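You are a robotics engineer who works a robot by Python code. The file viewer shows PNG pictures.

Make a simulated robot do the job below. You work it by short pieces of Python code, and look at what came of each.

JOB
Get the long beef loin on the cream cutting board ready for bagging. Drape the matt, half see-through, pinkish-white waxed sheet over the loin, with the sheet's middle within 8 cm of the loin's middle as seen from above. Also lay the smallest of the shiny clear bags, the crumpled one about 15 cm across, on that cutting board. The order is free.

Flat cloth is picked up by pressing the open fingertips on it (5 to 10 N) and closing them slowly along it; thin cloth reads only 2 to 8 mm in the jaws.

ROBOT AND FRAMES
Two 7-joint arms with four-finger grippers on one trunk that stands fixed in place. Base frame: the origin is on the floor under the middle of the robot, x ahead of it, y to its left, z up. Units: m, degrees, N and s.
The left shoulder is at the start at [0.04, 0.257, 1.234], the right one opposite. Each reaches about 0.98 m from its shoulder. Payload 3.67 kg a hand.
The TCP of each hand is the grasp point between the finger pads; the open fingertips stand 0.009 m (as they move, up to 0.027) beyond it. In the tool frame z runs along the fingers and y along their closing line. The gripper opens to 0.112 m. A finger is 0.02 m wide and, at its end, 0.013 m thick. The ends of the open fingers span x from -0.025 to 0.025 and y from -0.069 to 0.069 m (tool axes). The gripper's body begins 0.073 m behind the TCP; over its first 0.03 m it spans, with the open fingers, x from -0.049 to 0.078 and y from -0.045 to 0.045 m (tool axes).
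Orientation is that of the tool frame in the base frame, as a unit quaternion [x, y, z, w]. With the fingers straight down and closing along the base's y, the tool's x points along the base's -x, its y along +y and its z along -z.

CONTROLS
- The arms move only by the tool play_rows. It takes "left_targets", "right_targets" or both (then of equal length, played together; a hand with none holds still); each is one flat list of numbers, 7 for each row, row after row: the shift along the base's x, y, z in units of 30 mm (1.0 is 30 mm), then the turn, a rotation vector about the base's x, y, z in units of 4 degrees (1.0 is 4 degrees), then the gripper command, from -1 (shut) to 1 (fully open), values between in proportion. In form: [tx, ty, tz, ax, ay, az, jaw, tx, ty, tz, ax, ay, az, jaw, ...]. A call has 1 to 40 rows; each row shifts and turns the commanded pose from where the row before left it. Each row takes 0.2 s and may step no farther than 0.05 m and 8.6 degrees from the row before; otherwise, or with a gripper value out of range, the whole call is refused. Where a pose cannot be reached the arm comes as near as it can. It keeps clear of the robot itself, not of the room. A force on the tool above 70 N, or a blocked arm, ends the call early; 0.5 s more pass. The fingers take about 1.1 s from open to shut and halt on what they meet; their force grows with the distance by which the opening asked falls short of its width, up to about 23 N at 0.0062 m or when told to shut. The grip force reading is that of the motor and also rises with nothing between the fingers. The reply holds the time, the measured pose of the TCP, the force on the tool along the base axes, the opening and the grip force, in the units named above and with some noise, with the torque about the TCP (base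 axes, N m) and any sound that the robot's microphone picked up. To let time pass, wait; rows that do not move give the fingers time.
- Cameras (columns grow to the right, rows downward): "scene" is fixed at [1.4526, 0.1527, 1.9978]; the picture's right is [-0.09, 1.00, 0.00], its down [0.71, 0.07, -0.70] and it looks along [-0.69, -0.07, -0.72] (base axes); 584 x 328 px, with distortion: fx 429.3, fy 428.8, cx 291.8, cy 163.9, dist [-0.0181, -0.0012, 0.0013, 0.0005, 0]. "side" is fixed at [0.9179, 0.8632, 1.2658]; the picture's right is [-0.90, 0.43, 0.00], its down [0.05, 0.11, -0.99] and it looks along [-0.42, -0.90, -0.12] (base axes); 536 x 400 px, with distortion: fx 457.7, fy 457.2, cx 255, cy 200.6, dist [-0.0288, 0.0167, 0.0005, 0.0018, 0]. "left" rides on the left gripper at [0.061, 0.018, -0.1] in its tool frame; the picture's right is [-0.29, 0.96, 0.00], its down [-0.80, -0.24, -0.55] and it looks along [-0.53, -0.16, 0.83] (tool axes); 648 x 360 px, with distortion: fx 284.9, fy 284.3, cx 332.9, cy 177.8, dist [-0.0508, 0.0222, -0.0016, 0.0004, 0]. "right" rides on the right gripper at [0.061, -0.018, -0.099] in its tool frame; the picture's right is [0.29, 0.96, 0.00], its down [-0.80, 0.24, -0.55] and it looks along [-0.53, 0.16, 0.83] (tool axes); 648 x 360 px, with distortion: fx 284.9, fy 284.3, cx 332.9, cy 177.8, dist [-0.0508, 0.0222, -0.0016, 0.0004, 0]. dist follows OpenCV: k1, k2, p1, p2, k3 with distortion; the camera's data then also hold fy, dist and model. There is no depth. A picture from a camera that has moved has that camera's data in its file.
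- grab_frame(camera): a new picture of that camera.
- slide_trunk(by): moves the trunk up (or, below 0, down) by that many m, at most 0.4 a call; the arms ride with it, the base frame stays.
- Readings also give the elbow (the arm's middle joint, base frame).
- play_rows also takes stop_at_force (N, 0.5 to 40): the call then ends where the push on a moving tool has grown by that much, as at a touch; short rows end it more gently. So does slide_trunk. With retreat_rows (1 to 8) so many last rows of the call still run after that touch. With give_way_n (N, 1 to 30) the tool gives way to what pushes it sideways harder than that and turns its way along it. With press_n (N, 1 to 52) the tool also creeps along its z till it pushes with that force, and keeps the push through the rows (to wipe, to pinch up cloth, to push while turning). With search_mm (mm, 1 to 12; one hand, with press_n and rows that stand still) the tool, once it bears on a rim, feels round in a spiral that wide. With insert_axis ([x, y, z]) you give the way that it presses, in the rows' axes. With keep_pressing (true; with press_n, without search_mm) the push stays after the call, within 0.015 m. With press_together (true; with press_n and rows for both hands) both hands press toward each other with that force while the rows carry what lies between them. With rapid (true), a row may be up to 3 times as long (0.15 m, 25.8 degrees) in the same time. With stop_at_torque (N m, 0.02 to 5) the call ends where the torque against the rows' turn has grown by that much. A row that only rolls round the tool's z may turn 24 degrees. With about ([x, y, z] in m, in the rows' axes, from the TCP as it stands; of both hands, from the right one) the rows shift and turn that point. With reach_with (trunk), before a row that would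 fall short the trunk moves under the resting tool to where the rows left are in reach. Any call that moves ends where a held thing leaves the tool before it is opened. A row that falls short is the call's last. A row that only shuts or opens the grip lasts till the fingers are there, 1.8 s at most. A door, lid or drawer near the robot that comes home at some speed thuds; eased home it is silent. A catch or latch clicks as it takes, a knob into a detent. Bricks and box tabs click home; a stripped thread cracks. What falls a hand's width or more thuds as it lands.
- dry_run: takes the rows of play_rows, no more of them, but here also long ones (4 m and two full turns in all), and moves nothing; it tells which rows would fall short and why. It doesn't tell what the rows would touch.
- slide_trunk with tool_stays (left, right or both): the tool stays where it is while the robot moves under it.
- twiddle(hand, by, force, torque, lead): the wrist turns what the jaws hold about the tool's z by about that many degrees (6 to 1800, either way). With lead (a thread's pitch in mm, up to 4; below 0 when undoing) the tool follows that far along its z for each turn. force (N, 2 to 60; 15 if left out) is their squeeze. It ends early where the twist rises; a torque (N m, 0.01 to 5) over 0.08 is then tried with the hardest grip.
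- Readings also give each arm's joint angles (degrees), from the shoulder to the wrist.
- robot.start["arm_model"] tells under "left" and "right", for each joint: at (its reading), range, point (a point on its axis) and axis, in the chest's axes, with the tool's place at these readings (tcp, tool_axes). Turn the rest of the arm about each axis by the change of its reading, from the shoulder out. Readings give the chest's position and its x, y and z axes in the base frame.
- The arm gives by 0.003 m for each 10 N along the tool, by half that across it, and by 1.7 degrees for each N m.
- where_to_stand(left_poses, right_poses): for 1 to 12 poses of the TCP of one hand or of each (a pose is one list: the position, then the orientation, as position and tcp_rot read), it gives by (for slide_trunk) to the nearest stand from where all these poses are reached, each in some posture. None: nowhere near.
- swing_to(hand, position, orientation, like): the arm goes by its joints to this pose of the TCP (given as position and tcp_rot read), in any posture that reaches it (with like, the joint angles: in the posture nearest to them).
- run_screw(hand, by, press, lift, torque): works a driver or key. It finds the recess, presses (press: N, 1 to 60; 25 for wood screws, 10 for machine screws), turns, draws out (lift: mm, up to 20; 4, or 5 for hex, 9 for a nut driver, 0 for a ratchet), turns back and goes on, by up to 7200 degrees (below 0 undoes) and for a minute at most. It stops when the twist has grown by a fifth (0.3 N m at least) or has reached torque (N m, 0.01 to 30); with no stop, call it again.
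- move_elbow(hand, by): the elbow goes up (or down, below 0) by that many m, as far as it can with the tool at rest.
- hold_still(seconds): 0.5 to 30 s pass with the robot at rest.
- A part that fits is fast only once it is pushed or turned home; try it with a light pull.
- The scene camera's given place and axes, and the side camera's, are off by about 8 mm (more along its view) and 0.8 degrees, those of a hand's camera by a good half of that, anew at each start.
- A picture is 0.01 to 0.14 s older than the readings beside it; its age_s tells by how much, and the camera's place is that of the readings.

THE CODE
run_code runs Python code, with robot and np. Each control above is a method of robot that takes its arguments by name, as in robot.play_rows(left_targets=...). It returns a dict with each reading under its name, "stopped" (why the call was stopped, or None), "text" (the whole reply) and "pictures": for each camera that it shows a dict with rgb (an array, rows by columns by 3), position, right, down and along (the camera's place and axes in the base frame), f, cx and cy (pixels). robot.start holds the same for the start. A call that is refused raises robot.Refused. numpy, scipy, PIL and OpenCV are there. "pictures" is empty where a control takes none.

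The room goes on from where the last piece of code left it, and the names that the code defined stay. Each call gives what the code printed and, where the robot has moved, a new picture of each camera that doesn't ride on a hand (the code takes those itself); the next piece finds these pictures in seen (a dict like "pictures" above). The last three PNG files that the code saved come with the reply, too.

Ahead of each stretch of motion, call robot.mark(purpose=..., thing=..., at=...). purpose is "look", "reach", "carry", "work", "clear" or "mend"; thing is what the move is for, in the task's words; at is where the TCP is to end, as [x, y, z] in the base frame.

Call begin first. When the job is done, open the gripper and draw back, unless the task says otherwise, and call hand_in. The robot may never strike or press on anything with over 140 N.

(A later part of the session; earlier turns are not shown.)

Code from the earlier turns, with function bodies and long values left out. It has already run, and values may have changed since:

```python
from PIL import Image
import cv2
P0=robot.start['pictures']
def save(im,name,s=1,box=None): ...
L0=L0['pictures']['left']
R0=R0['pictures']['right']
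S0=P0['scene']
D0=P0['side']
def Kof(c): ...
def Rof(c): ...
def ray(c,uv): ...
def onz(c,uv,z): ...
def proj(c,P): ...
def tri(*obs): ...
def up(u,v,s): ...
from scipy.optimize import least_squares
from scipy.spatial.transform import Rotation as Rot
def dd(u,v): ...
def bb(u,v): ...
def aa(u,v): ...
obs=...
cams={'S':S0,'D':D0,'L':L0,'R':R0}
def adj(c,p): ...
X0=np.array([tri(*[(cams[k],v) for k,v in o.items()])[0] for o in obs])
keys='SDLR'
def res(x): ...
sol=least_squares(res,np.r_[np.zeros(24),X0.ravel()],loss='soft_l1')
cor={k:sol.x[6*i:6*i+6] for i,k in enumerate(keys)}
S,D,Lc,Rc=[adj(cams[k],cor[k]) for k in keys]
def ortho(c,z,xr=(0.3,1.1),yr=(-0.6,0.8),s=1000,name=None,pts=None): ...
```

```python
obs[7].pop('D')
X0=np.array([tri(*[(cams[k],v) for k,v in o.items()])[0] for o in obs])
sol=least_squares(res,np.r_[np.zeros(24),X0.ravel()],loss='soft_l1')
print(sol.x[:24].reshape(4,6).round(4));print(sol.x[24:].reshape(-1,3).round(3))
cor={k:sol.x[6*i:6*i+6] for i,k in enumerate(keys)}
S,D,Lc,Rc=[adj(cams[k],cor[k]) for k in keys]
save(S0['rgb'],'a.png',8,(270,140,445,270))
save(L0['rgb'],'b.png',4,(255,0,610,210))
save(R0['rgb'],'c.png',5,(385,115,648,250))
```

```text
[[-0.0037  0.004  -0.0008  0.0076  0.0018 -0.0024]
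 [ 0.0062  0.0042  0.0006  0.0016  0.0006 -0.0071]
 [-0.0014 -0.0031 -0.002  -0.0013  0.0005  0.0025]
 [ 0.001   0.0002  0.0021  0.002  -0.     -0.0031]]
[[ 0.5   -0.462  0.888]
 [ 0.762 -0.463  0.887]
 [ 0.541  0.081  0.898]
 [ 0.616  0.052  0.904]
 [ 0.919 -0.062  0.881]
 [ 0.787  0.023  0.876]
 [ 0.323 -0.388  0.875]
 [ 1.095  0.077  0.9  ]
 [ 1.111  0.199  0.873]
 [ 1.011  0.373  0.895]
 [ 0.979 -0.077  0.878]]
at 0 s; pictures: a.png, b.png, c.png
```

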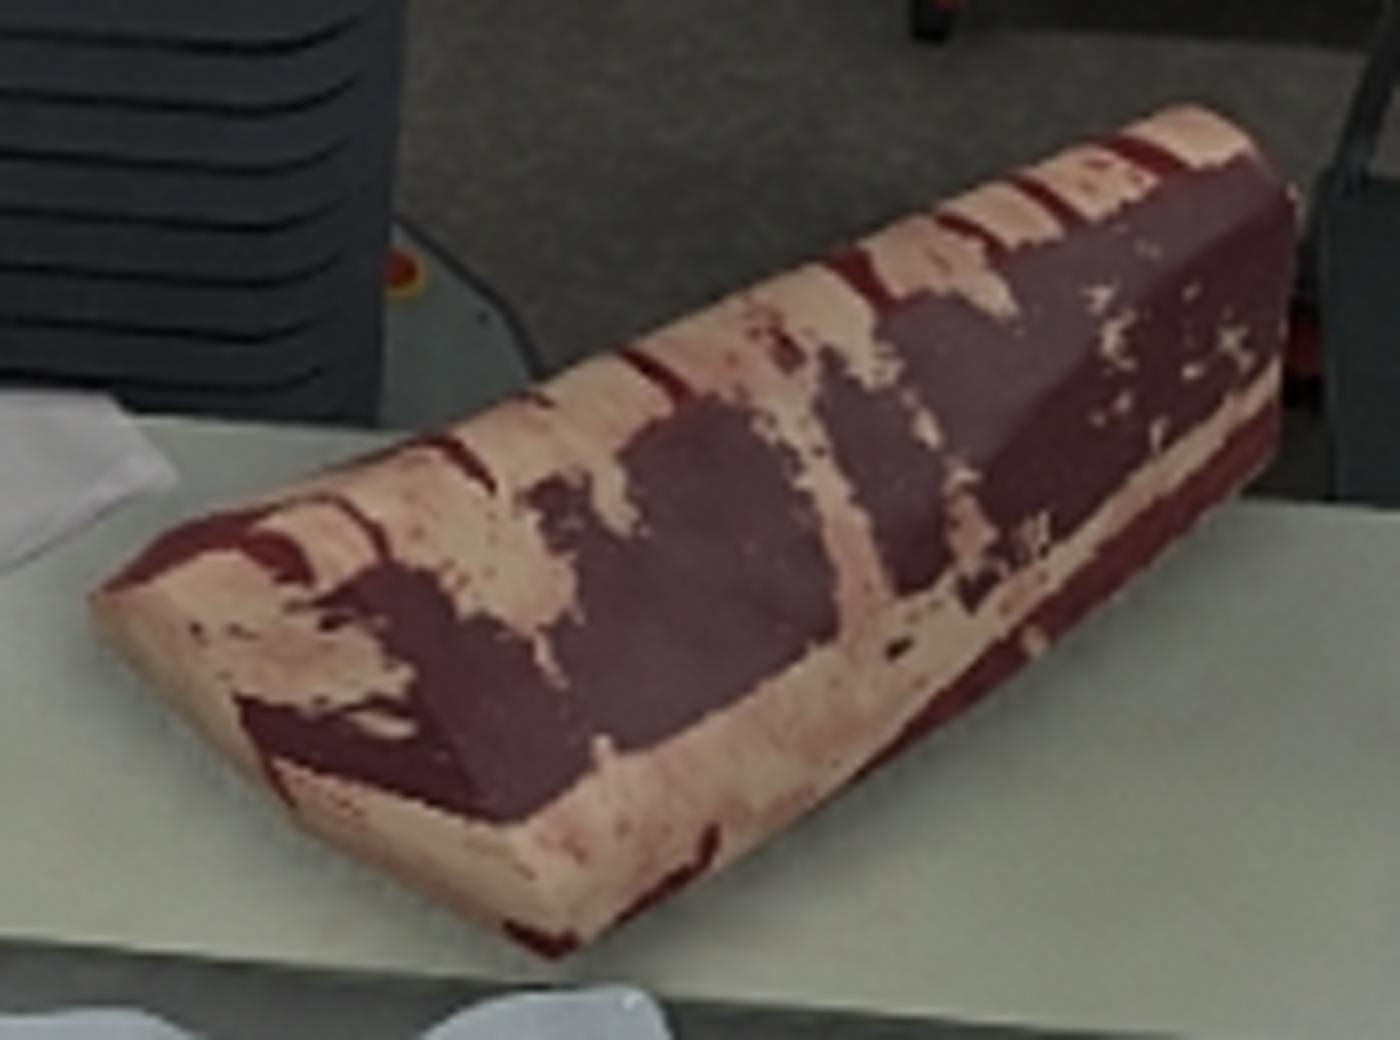

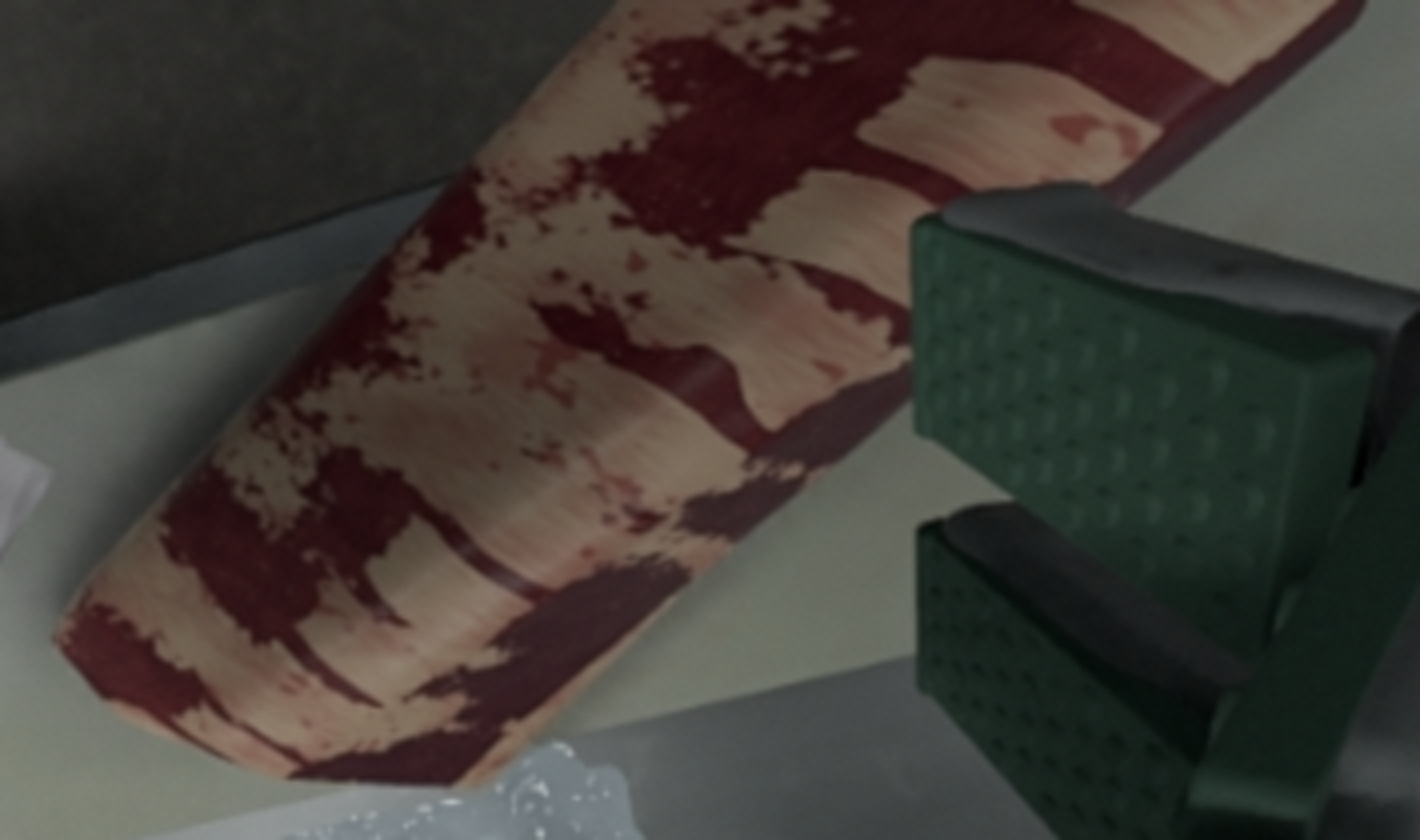

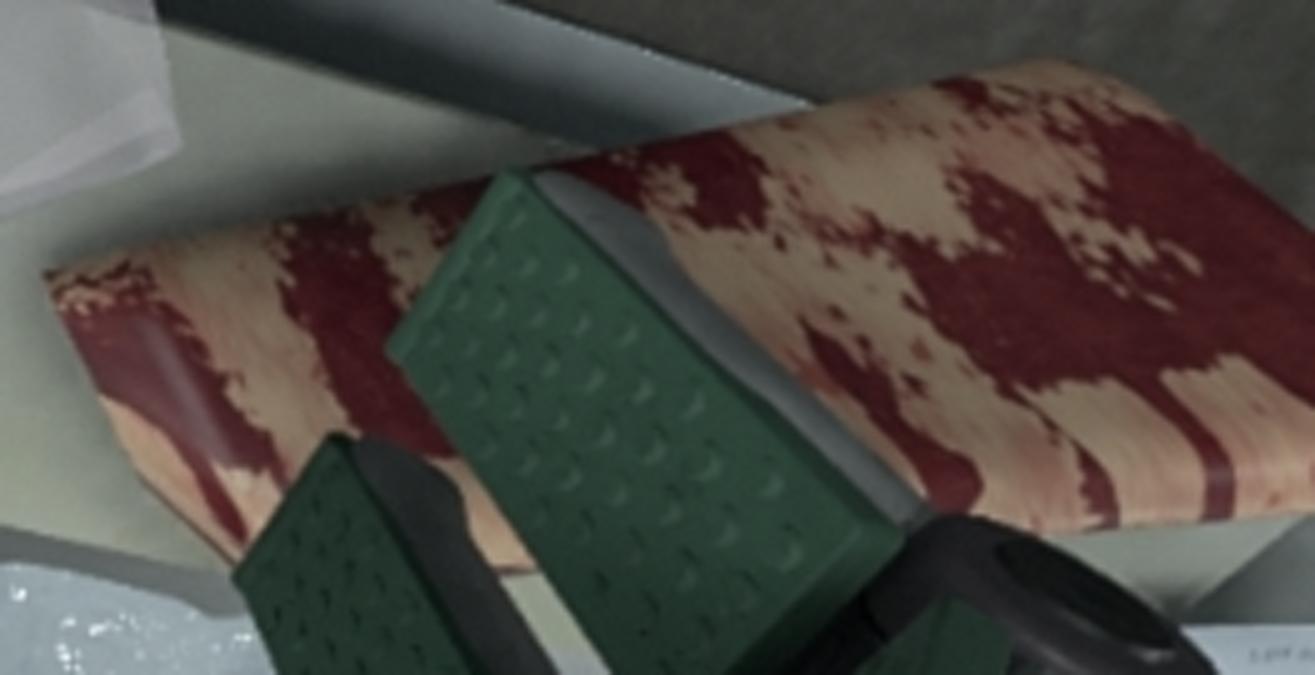

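```python
def cr(s,x0,y0): return lambda u,v:((u+.5)/s-.5+x0,(v+.5)/s-.5+y0)
a=cr(8,270,140);b=cr(4,255,0);c=cr(5,385,115)
print('ridge1',tri((S,a(495,492)),(Lc,b(380,704))))
print('ridge2',tri((S,a(550,405)),(Lc,b(408,625))))
print('ridge3',tri((S,a(688,395)),(Lc,b(545,600))))
print('ridge4',tri((S,a(785,348)),(Lc,b(640,520))))
print('ridge5',tri((S,a(890,298)),(Lc,b(772,432))))
print('ridge6',tri((S,a(1160,180)),(Lc,b(1163,130))))
print('ridge7',tri((S,a(1200,170)),(Lc,b(1228,86))))
print('ridge6b',tri((S,a(1095,168)),(Lc,b(1068,128))))
print('ridge0',tri((S,a(385,563)),(Lc,b(305,762))))
print('far low corner',tri((S,a(555,957)),(D,dd(517,575))))
print('far dot',tri((S,a(897,648)),(D,dd(851,548))))
print('far corner 2',tri((S,a(505,825)),(D,dd(552,462)),(Lc,b(455,785))))
print('far spot',tri((S,a(603,742)),(D,dd(634,456))))
print('far spot2',tri((S,a(1236,342)),(D,dd(1303,530))))
print('far spot3',tri((S,a(1100,295)),(D,dd(1150,377))))
print('far spot4',tri((S,a(1010,312)),(D,dd(1072,350))))
print('far spot5',tri((S,a(625,530)),(D,dd(755,350))))
print('top end',tri((S,a(1250,150)),(D,dd(1372,335))))
print('near spot',tri((Lc,b(530,303)),(Rc,c(803,320))))
print('near spot2',tri((Lc,b(857,133)),(Rc,c(1160,372))))
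print('near spot3',tri((Lc,b(635,262)),(Rc,c(921,350))))
print('near spot4',tri((Lc,b(165,540)),(Rc,c(285,300))))
print('near corner',onz(Rc,c(1060,58),.9),onz(Rc,c(1120,75),.92),'far end corner',onz(S,a(1275,455),.9))
```

```text
ridge1 (array([0.6304, 0.206 , 1.0106]), [[-0.2, -0.0], [0.4, -0.1]])
ridge2 (array([0.5938, 0.2253, 1.0197]), [[-0.1, 0.0], [0.2, -0.0]])
ridge3 (array([0.5923, 0.2753, 1.0294]), [[-0.3, 0.0], [0.6, -0.1]])
ridge4 (array([0.5689, 0.3112, 1.0336]), [[-0.4, 0.0], [0.9, -0.2]])
ridge5 (array([0.5464, 0.3521, 1.0416]), [[0.2, -0.0], [-0.5, 0.1]])
ridge6 (array([0.4851, 0.4564, 1.0539]), [[-0.1, 0.1], [0.4, -0.1]])
ridge7 (array([0.4787, 0.4719, 1.0542]), [[-0.2, 0.1], [1.0, -0.4]])
ridge6b (array([0.4783, 0.4329, 1.0514]), [[-0.0, 0.0], [0.1, -0.0]])
ridge0 (array([0.6578, 0.167 , 0.9981]), [[-0.3, -0.0], [0.5, -0.1]])
far low corner (array([0.7579, 0.2404, 0.8995]), [[0.0, 0.2], [0.3, -0.3]])
far dot (array([0.6388, 0.3641, 0.9468]), [[0.0, -0.1], [-0.1, 0.1]])
far corner 2 (array([0.7314, 0.2188, 0.943 ]), [[0.2, 0.2], [0.9, 0.3], [-0.6, 0.7]])
far spot (array([0.6999, 0.2523, 0.9552]), [[-0.0, 0.2], [0.2, -0.2]])
far spot2 (array([0.5075, 0.4976, 0.9894]), [[-0.0, 0.0], [0.0, -0.0]])
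far spot3 (array([0.5309, 0.433 , 1.0342]), [[-0.1, 0.3], [0.4, -0.4]])
far spot4 (array([0.5448, 0.3976, 1.0361]), [[-0.1, 0.2], [0.3, -0.3]])
far spot5 (array([0.6351, 0.2557, 1.0005]), [[0.0, -0.1], [-0.2, 0.2]])
top end (array([0.4701, 0.4921, 1.0613]), [[0.2, -0.5], [-1.0, 0.9]])
near spot (array([0.5028, 0.2923, 0.9905]), [[0.2, 1.3], [0.5, -0.8]])
near spot2 (array([0.4704, 0.3863, 1.0302]), [[0.0, 1.5], [0.7, -0.7]])
near spot3 (array([0.4947, 0.325 , 1.0077]), [[0.2, 1.5], [0.6, -0.9]])
near spot4 (array([0.5709, 0.1304, 0.944 ]), [[0.4, 2.0], [0.7, -1.6]])
near corner [0.40337353 0.40367848 0.9       ] [0.39996443 0.40986956 0.92      ] far end corner [0.48676143 0.53633402 0.9       ]
at 0 s; pictures: none, as the robot has not moved
```

```python
poly=np.array([(0.65,-0.455),(0.70,-0.465),(0.735,-0.44),(0.745,-0.38),(0.74,-0.305),(0.74,-0.25),(0.72,-0.19),(0.685,-0.11),(0.645,-0.04),(0.615,0),(0.54,0.08),(0.49,0.045),(0.445,-0.02),(0.41,-0.1),(0.42,-0.2),(0.46,-0.275),(0.5,-0.32),(0.57,-0.385)],np.float32)
m=cv2.moments(poly*1000);print('centroid',m['m10']/m['m00'],m['m01']/m['m00'],'axis',np.degrees(.5*np.arctan2(2*m['mu11'],m['mu20']-m['mu02']))+90)
Rdown=Rot.from_quat([0,1,0,0])
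def ori(yaw,tilt=0): return Rot.from_euler('z',yaw,degrees=True)*Rot.from_euler('y',-tilt,degrees=True)*Rdown
def jaw(g): return float(np.clip(2*g/0.112-1,-1,1))
st=dict(robot.start)
def pose(h): return np.array(st[h+'_position']),Rot.from_quat(st[h+'_tcp_rot'])
def rows_from(Ps,Rs,Js):
    out=[]
    for i in range(1,len(Ps)):
        out+=list((Ps[i]-Ps[i-1])/.03)+list((Rs[i]*Rs[i-1].inv()).as_rotvec(degrees=True)/4)+[Js[i]]
    return [float(x) for x in out]
def ease(t): return t*t*(3-2*t)
def bez(pts,t):
    pts=[np.array(p,float) for p in pts]
    while len(pts)>1: pts=[(1-t)*p+t*q for p,q in zip(pts[:-1],pts[1:])]
    return pts[0]
def path(h,goal,R1,g0,g1,n,via=(),start=None):
    p0,R0_=start or pose(h);rv=(R1*R0_.inv()).as_rotvec()
    ts=[ease(i/n) for i in range(n+1)]
    return rows_from([bez([p0,*via,goal],t) for t in ts],[Rot.from_rotvec(rv*t)*R0_ for t in ts],[jaw(g0+(g1-g0)*t) for t in ts])
def play(**k):
    r=robot.play_rows(**k);st.update({a:b for a,b in r.items() if a!='pictures'});print(r['text']);return r
yaw0=16.;u0=np.array([-np.sin(np.radians(yaw0)),np.cos(np.radians(yaw0)),0])
C0=np.array([0.602,-0.197,0])
gL=C0+.17*u0;gR=C0-.17*u0;print(gL,gR)
Z=np.array([0,0,1.])
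lt=path('left',gL+.96*Z,ori(yaw0),.112,.08,18,via=[gL+1.15*Z]);rt=path('right',gR+.96*Z,ori(yaw0),.112,.08,18,via=[gR+1.15*Z])
print(np.linalg.norm(np.array(lt).reshape(-1,7)[:,:3],axis=1).max()*.03,np.linalg.norm(np.array(rt).reshape(-1,7)[:,:3],axis=1).max()*.03)
yaw1=31.;u1=np.array([-np.sin(np.radians(yaw1)),np.cos(np.radians(yaw1)),0]);C1=np.array([.568,.305,0])
def seq(p0,R0_,L):
    return rows_from([p0]+[l[0] for l in L],[R0_]+[l[1] for l in L],[0]*(len(L)+1))
l2=seq(gL+.96*Z,ori(yaw0),[(gL+.9*Z,ori(yaw0)),(C0+.13*u0+1.2*Z,ori(yaw0)),(C1+.13*u1+1.25*Z,ori(yaw1)),(C1+.13*u1+1.08*Z,ori(yaw1))])
r2=seq(gR+.96*Z,ori(yaw0),[(gR+.9*Z,ori(yaw0)),(C0-.13*u0+1.2*Z,ori(yaw0)),(C1-.13*u1+1.2*Z,ori(yaw1)),(C1-.13*u1+1.04*Z,ori(yaw1))])
print(robot.dry_run(left_targets=lt+l2,right_targets=rt+r2)['text'])
for x in (.83,.86):
  for t in (0,10,15,20,25,30):
    print(x,t,robot.where_to_stand(right_poses=[[x,-.14,.895]+list(ori(18,t).as_quat())])['text'])
```

```text
centroid 583.2946843975528 -198.7073671099388 axis 24.064298940249273
[ 0.55514165 -0.03358551  0.        ] [ 0.64885835 -0.36041449  0.        ]
0.03913934375274427 0.04395864399952551
right hand would fall short: row 21, 22 (row 21: joint 2 at its end (1 is at the shoulder); short by 0.031 m and 1.0 degrees; another posture of the arm reaches the last pose; with reach_with the robot looks for a place from which the rows are in reach)
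0.83 0 by: None
0.83 10 by: None
0.83 15 by: None
0.83 20 by: None
0.83 25 by: -0.1
0.83 30 by: -0.1
0.86 0 by: None
0.86 10 by: None
0.86 15 by: None
0.86 20 by: None
0.86 25 by: None
0.86 30 by: None
at 0 s; pictures: scene, side
```

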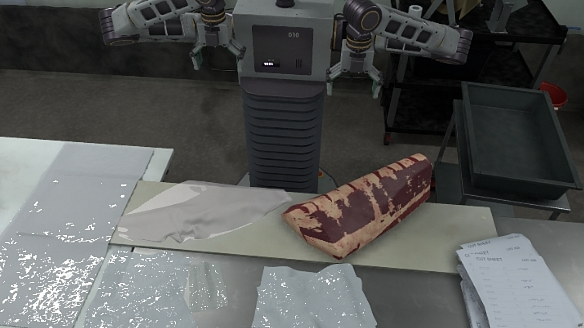

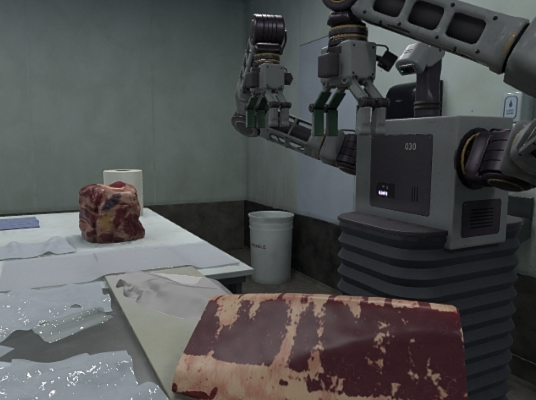

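```python
for t in (8,12,16,20):
    l2=seq(gL+.96*Z,ori(yaw0),[(gL+.9*Z,ori(yaw0)),(C0+.13*u0+1.2*Z,ori(yaw0)),(C1+.13*u1+1.25*Z,ori(yaw1)),(C1+.13*u1+1.08*Z,ori(yaw1)),(C1+.17*u1+1.08*Z,ori(yaw1))])
    r2=seq(gR+.96*Z,ori(yaw0),[(gR+.9*Z,ori(yaw0)),(C0-.13*u0+1.18*Z,ori(yaw0)),(C1-.13*u1+1.19*Z,ori(yaw1,t)),(C1-.13*u1+1.04*Z,ori(yaw1,t)),(C1-.17*u1+1.04*Z,ori(yaw1,t))])
    print(t,robot.dry_run(left_targets=lt+l2,right_targets=rt+r2)['text'])
for x,y in ((.81,-.15),(.83,-.14),(.85,-.13),(.87,-.125)):
  for t in (20,25,30,35,40,45):
    print(x,t,robot.where_to_stand(right_poses=[[x,y,.905]+list(ori(22,t).as_quat())])['text'])
ortho(S,.88,(.72,1.0),(-.3,.02),3000,'a.png');ortho(Rc,.88,(.72,1.0),(-.3,.02),3000,'b.png');
```

```text
8 every row is in reach
12 every row is in reach
16 every row is in reach
20 every row is in reach
0.81 20 by: -0.1
0.81 25 by: -0.1
0.81 30 by: -0.1
0.81 35 by: -0.1
0.81 40 by: -0.1
0.81 45 by: -0.1
0.83 20 by: None
0.83 25 by: -0.1
0.83 30 by: -0.1
0.83 35 by: -0.1
0.83 40 by: -0.1
0.83 45 by: -0.1
0.85 20 by: None
0.85 25 by: None
0.85 30 by: -0.1
0.85 35 by: -0.1
0.85 40 by: -0.1
0.85 45 by: -0.1
0.87 20 by: None
0.87 25 by: None
0.87 30 by: None
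0.87 35 by: None
0.87 40 by: -0.1
0.87 45 by: -0.1
at 0 s; pictures: scene, side, a.png, b.png
```

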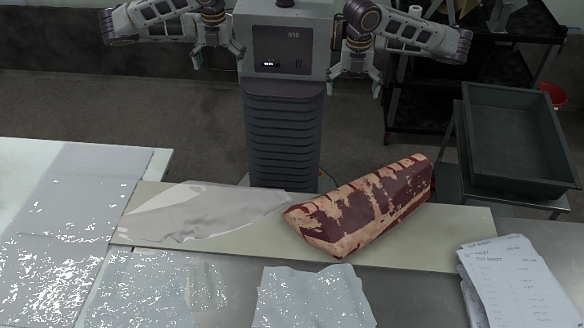

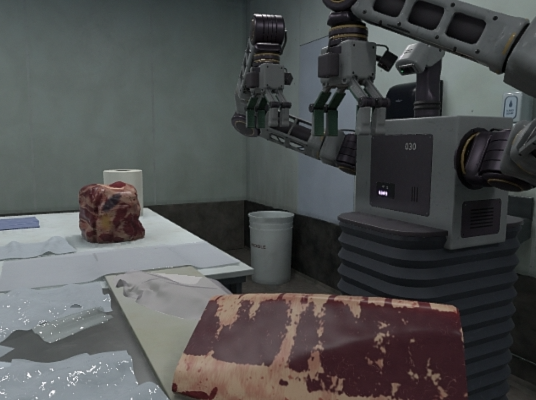

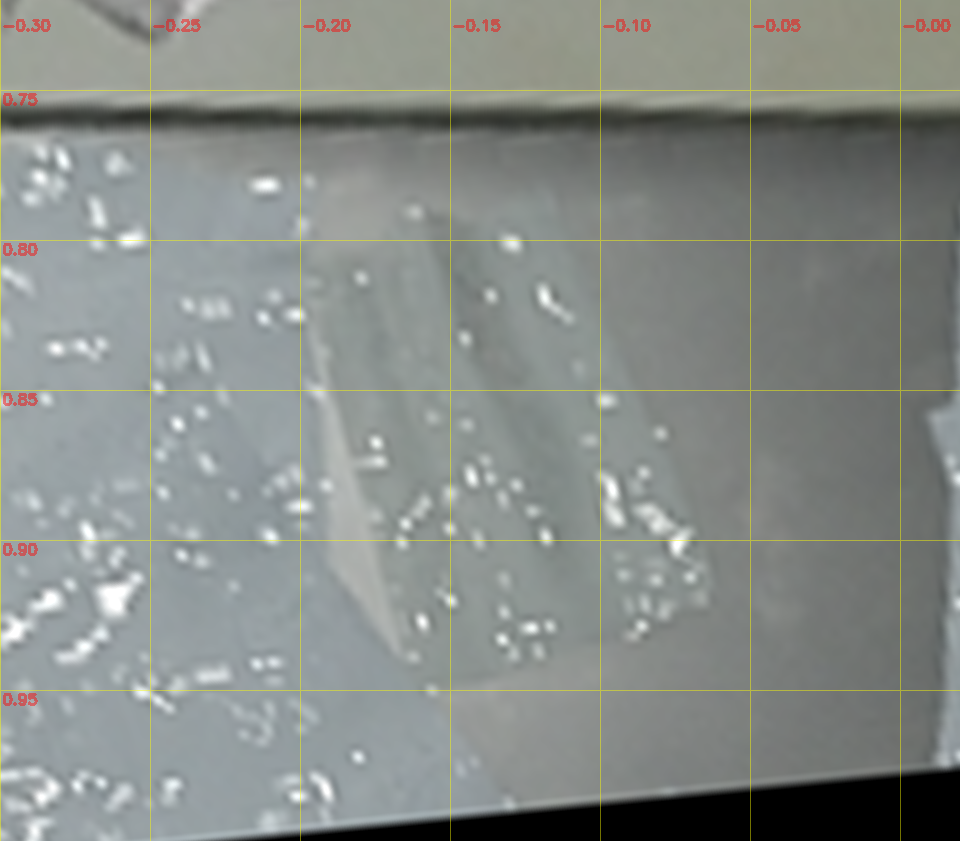

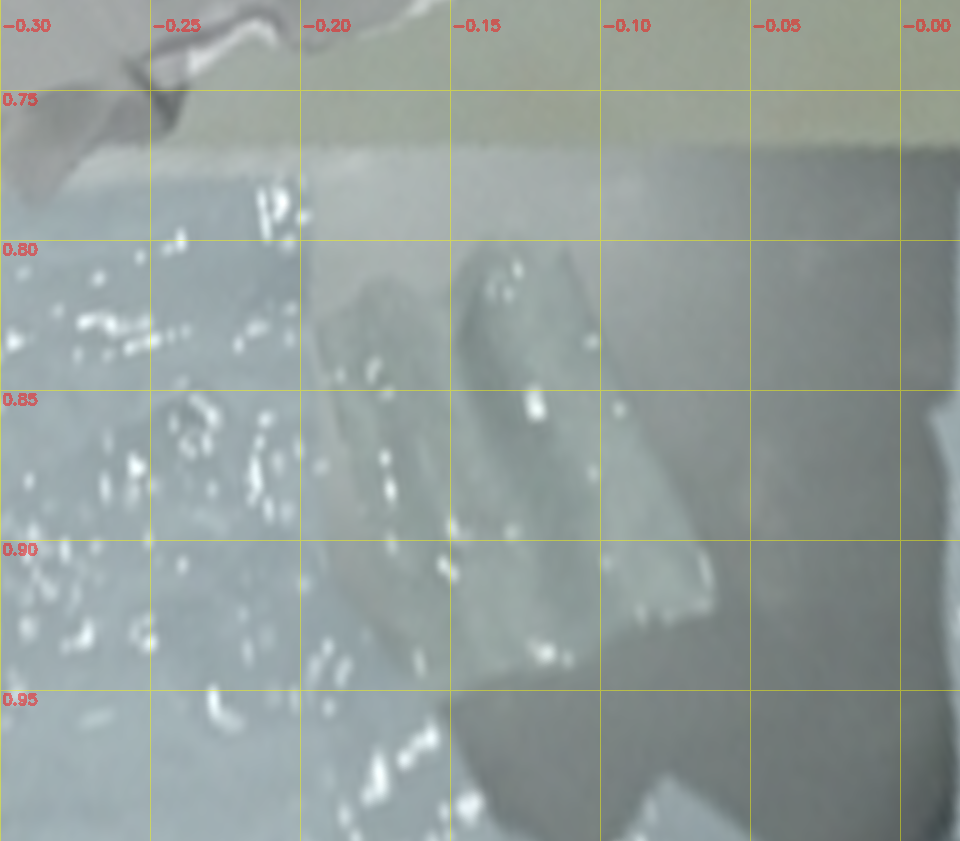

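```python
robot.mark(purpose='reach',thing='waxed sheet',at=list(gR+.905*Z))
lt=path('left',gL+.94*Z,ori(yaw0),.112,.08,19,via=[gL+1.13*Z]);rt=path('right',gR+.94*Z,ori(yaw0),.112,.08,19,via=[gR+1.13*Z])
r=play(left_targets=lt,right_targets=rt)
def hands(s=2):
    o={}
    for h in('left','right'):
        o[h]=robot.grab_frame(camera=h)['pictures'][h];save(o[h]['rgb'],h+'.png',s)
    return o
H1=hands()
```

```text
t: 5.0
left_position: [0.5545, -0.0345, 0.9419]
left_tcp_rot: [-0.138, 0.99, 0.001, 0.0]
left_ft_force: [0.2, 0.3, -0.7]
left_torque: [0.04, 0.0, 0.01]
left_finger_gap: 0.0797
left_grasp_force: 0.0
left_joint angles: [95.2, 15.7, -105.4, 87.3, -84.6, 76.2, -93.8]
left_elbow: [0.3859, 0.319, 1.2587]
right_position: [0.6489, -0.3605, 0.9393]
right_tcp_rot: [-0.137, 0.991, 0.002, 0.001]
right_ft_force: [0.3, 0.2, 1.0]
right_torque: [-0.03, -0.01, 0.03]
right_finger_gap: 0.0801
right_grasp_force: 0.0
right_joint angles: [90.3, 52.5, -99.9, 80.8, -88.3, 80.1, -167.7]
right_elbow: [0.279, -0.5156, 1.2309]
left joints allow a turn about the tool's z of: [70.0, -270.0]
right joints allow a turn about the tool's z of: [340.0, 0.0]
trunk travel left (down, up): [-0.355, 0.158]
chest position: [0.006, -0.0017, 1.2339]
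chest axes: [[1.0, 0.0, -0.0052], [0.0, 1.0, 0.0015], [0.0052, -0.0015, 1.0]]
at 5 s; pictures: scene, side, left.png, right.png
```

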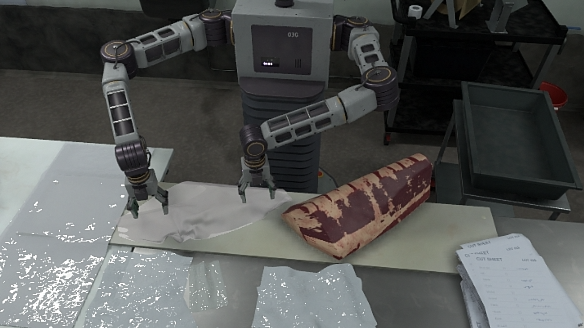

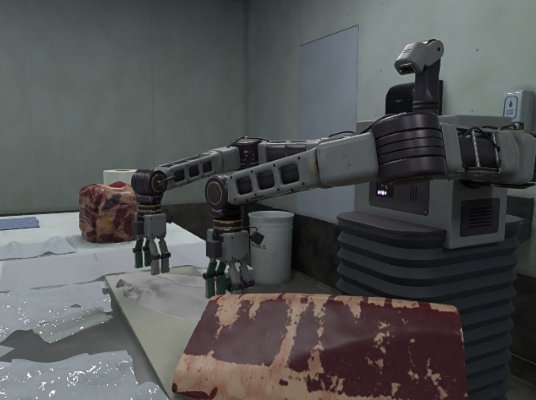

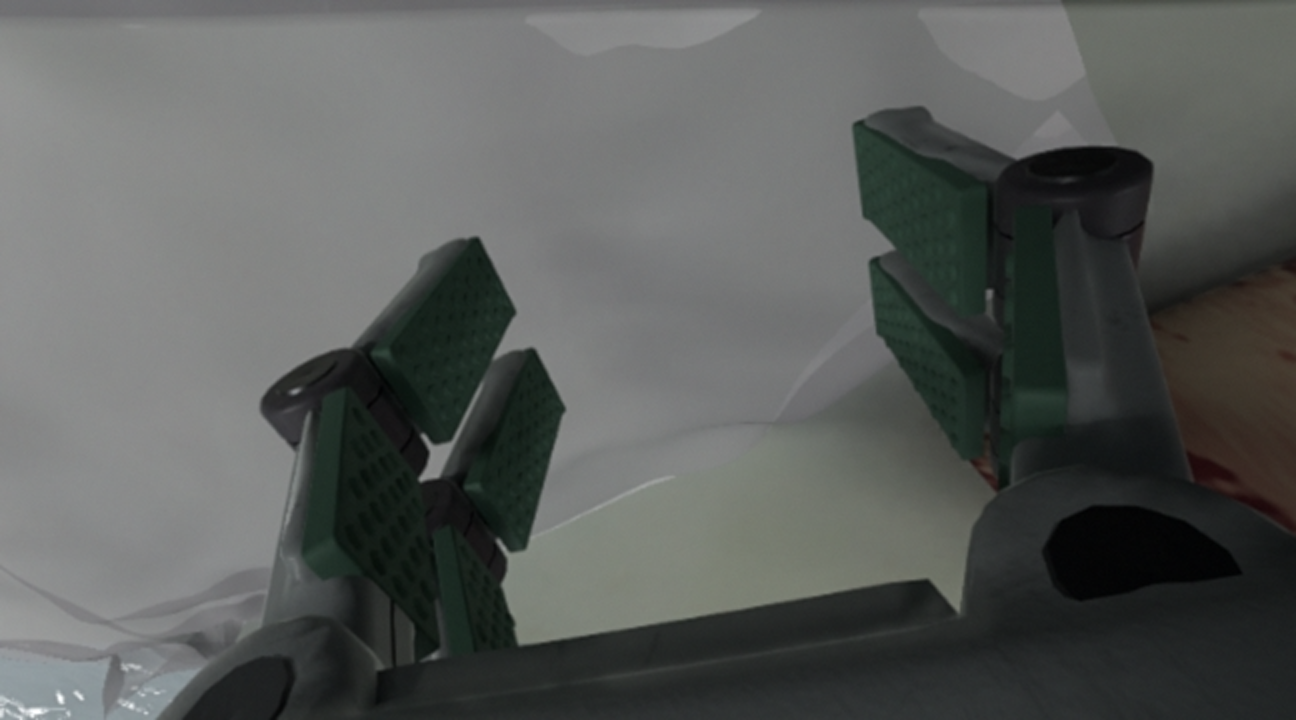

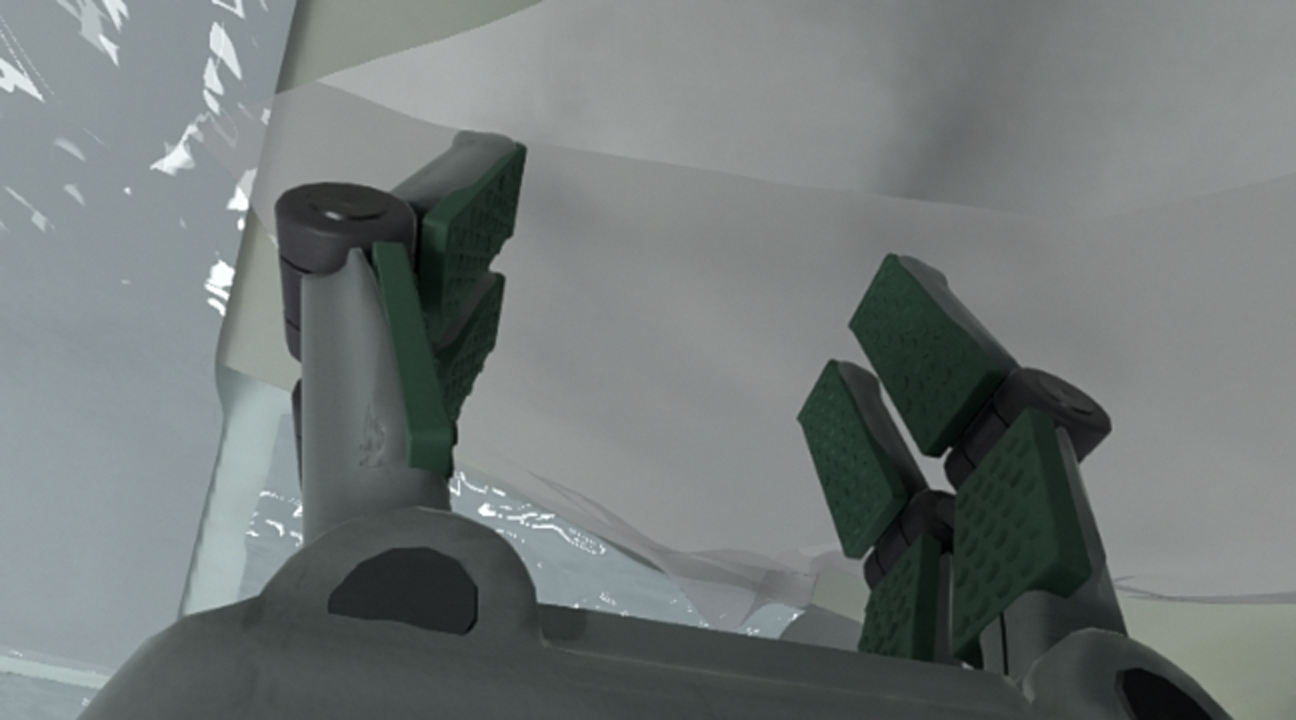

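```python
def tips(p,R,g,ext=0.02):
    return [p+R.apply([x,s*(g/2+t),ext]) for x in(-.025,.025) for s in(-1,1) for t in (0,.013)]
ortho(H1['left'],.892,(.45,.75),(-.2,.12),2500,'a.png',tips(*pose('left'),.08))
ortho(H1['right'],.892,(.53,.8),(-.52,-.2),2500,'b.png',tips(*pose('right'),.08));
save(H1['right']['rgb'],'c.png',6,(50,10,200,150))
```

```text
at 5 s; pictures: a.png, b.png, c.png
```

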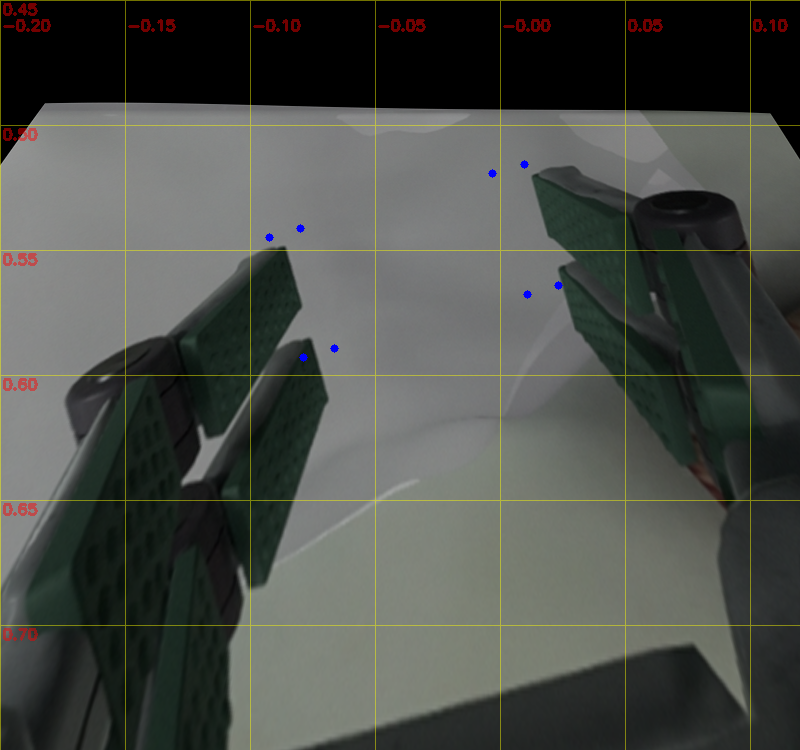

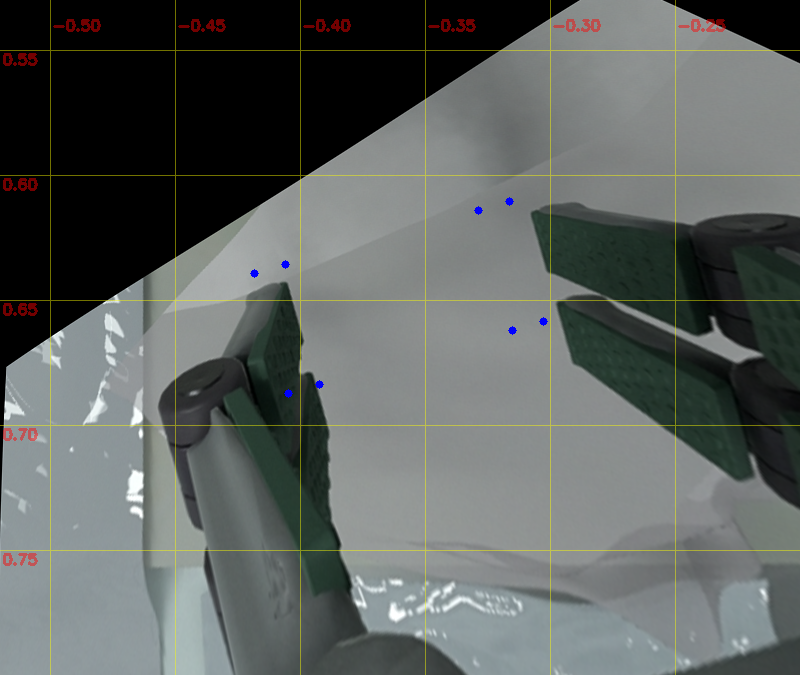

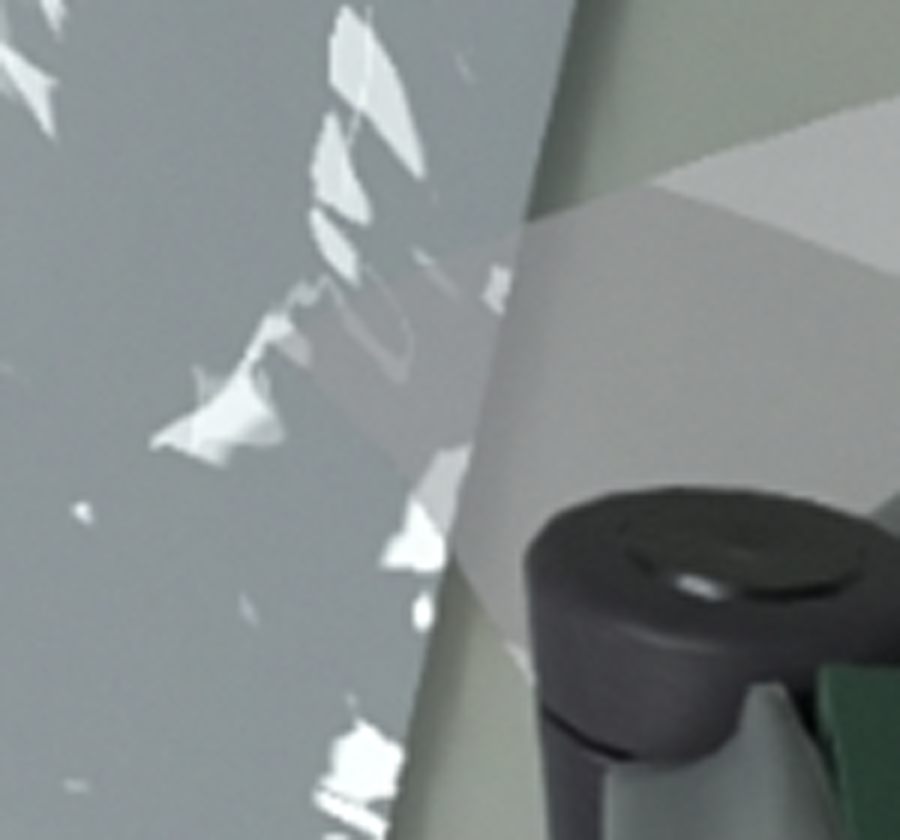

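```python
robot.mark(purpose='reach',thing='waxed sheet',at=list(gR+.908*Z))
j=jaw(.08)
def zr(dzs,j): 
    o=[]
    for d in dzs:o+=[0,0,d/.03,0,0,0,j]
    return o
r=play(left_targets=zr([-.007,-.006,-.003,0,0,0,0,0,0,0],j),right_targets=zr([-.006,-.005,-.003,0,0,0,0,0,0,0],j),press_n=7)
```

```text
t: 7.3
left_position: [0.5546, -0.0343, 0.9128]
left_tcp_rot: [-0.138, 0.99, 0.001, 0.001]
left_ft_force: [-0.2, 0.9, 7.0]
left_mean force: [0.05, 0.27, 4.84]
left_torque: [0.02, 0.03, -0.01]
left_finger_gap: 0.0798
left_grasp_force: 1.1
left_joint angles: [92.8, 15.0, -106.7, 85.9, -86.4, 74.2, -94.1]
left_elbow: [0.3855, 0.3156, 1.2426]
right_position: [0.6483, -0.3594, 0.913]
right_tcp_rot: [-0.138, 0.99, 0.001, 0.001]
right_ft_force: [-0.8, 0.2, 7.0]
right_mean force: [-0.66, -0.16, 4.72]
right_torque: [-0.13, 0.05, 0.01]
right_finger_gap: 0.0808
right_grasp_force: 0.9
right_joint angles: [87.9, 51.7, -100.4, 79.5, -89.2, 77.6, -167.9]
right_elbow: [0.2831, -0.5131, 1.2211]
left joints allow a turn about the tool's z of: [70.0, -270.0]
right joints allow a turn about the tool's z of: [340.0, 0.0]
trunk travel left (down, up): [-0.355, 0.158]
chest position: [0.0048, -0.0007, 1.236]
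chest axes: [[1.0, 0.0, -0.0039], [0.0, 1.0, 0.001], [0.0039, -0.001, 1.0]]
at 7 s; pictures: scene, side
```

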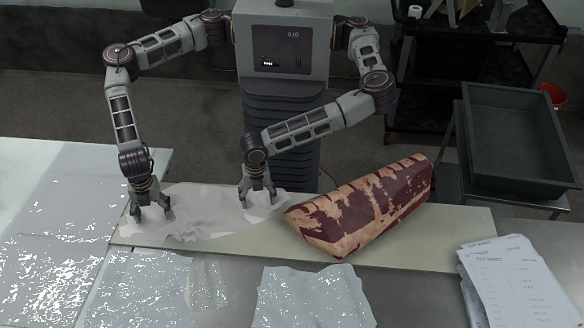

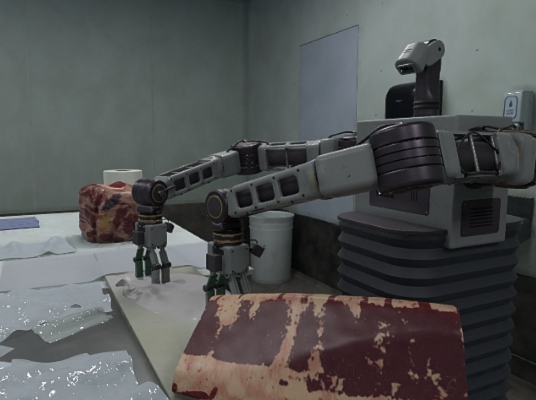

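```python
robot.mark(purpose='work',thing='waxed sheet',at=list(C0-.13*u0+.92*Z))
gs=list(np.arange(.076,.0119,-.004))+[0.006,0,0,0]
lt=[];rt=[];gp=.08
for g in gs:
    d=(gp-g)/2;gp=g
    lt+=list(-d*u0/.03)+[0,0,0,jaw(g)];rt+=list(d*u0/.03)+[0,0,0,jaw(g)]
r=play(left_targets=[float(x) for x in lt],right_targets=[float(x) for x in rt],press_n=7)
H2=hands()
save(robot.grab_frame(camera='scene')['pictures']['scene']['rgb'],'a.png',5,(90,130,330,270))
```

```text
t: 11.9
left_position: [0.5667, -0.0708, 0.9182]
left_tcp_rot: [-0.139, 0.99, -0.001, 0.001]
left_ft_force: [0.0, 1.2, 5.4]
left_mean force: [0.19, 1.0, 5.86]
left_torque: [0.04, -0.01, 0.01]
left_finger_gap: 0.0047
left_grasp_force: 22.9
left_joint angles: [91.9, 8.9, -105.4, 78.7, -85.2, 75.4, -95.0]
left_elbow: [0.392, 0.2784, 1.2385]
right_position: [0.6363, -0.3229, 0.9175]
right_tcp_rot: [-0.139, 0.99, -0.001, 0.002]
right_ft_force: [1.4, -0.7, 7.8]
right_mean force: [0.45, -1.44, 7.14]
right_torque: [-0.01, -0.03, -0.02]
right_finger_gap: 0.0047
right_grasp_force: 22.4
right_joint angles: [88.2, 50.8, -100.0, 84.2, -90.4, 78.2, -162.5]
right_elbow: [0.2861, -0.5091, 1.2204]
left joints allow a turn about the tool's z of: [70.0, -270.0]
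right joints allow a turn about the tool's z of: [330.0, 0.0]
trunk travel left (down, up): [-0.355, 0.158]
chest position: [0.0053, -0.001, 1.2359]
chest axes: [[1.0, 0.0, -0.0042], [0.0, 1.0, 0.0013], [0.0042, -0.0013, 1.0]]
at 12 s; pictures: scene, side, left.png, right.png, a.png
```

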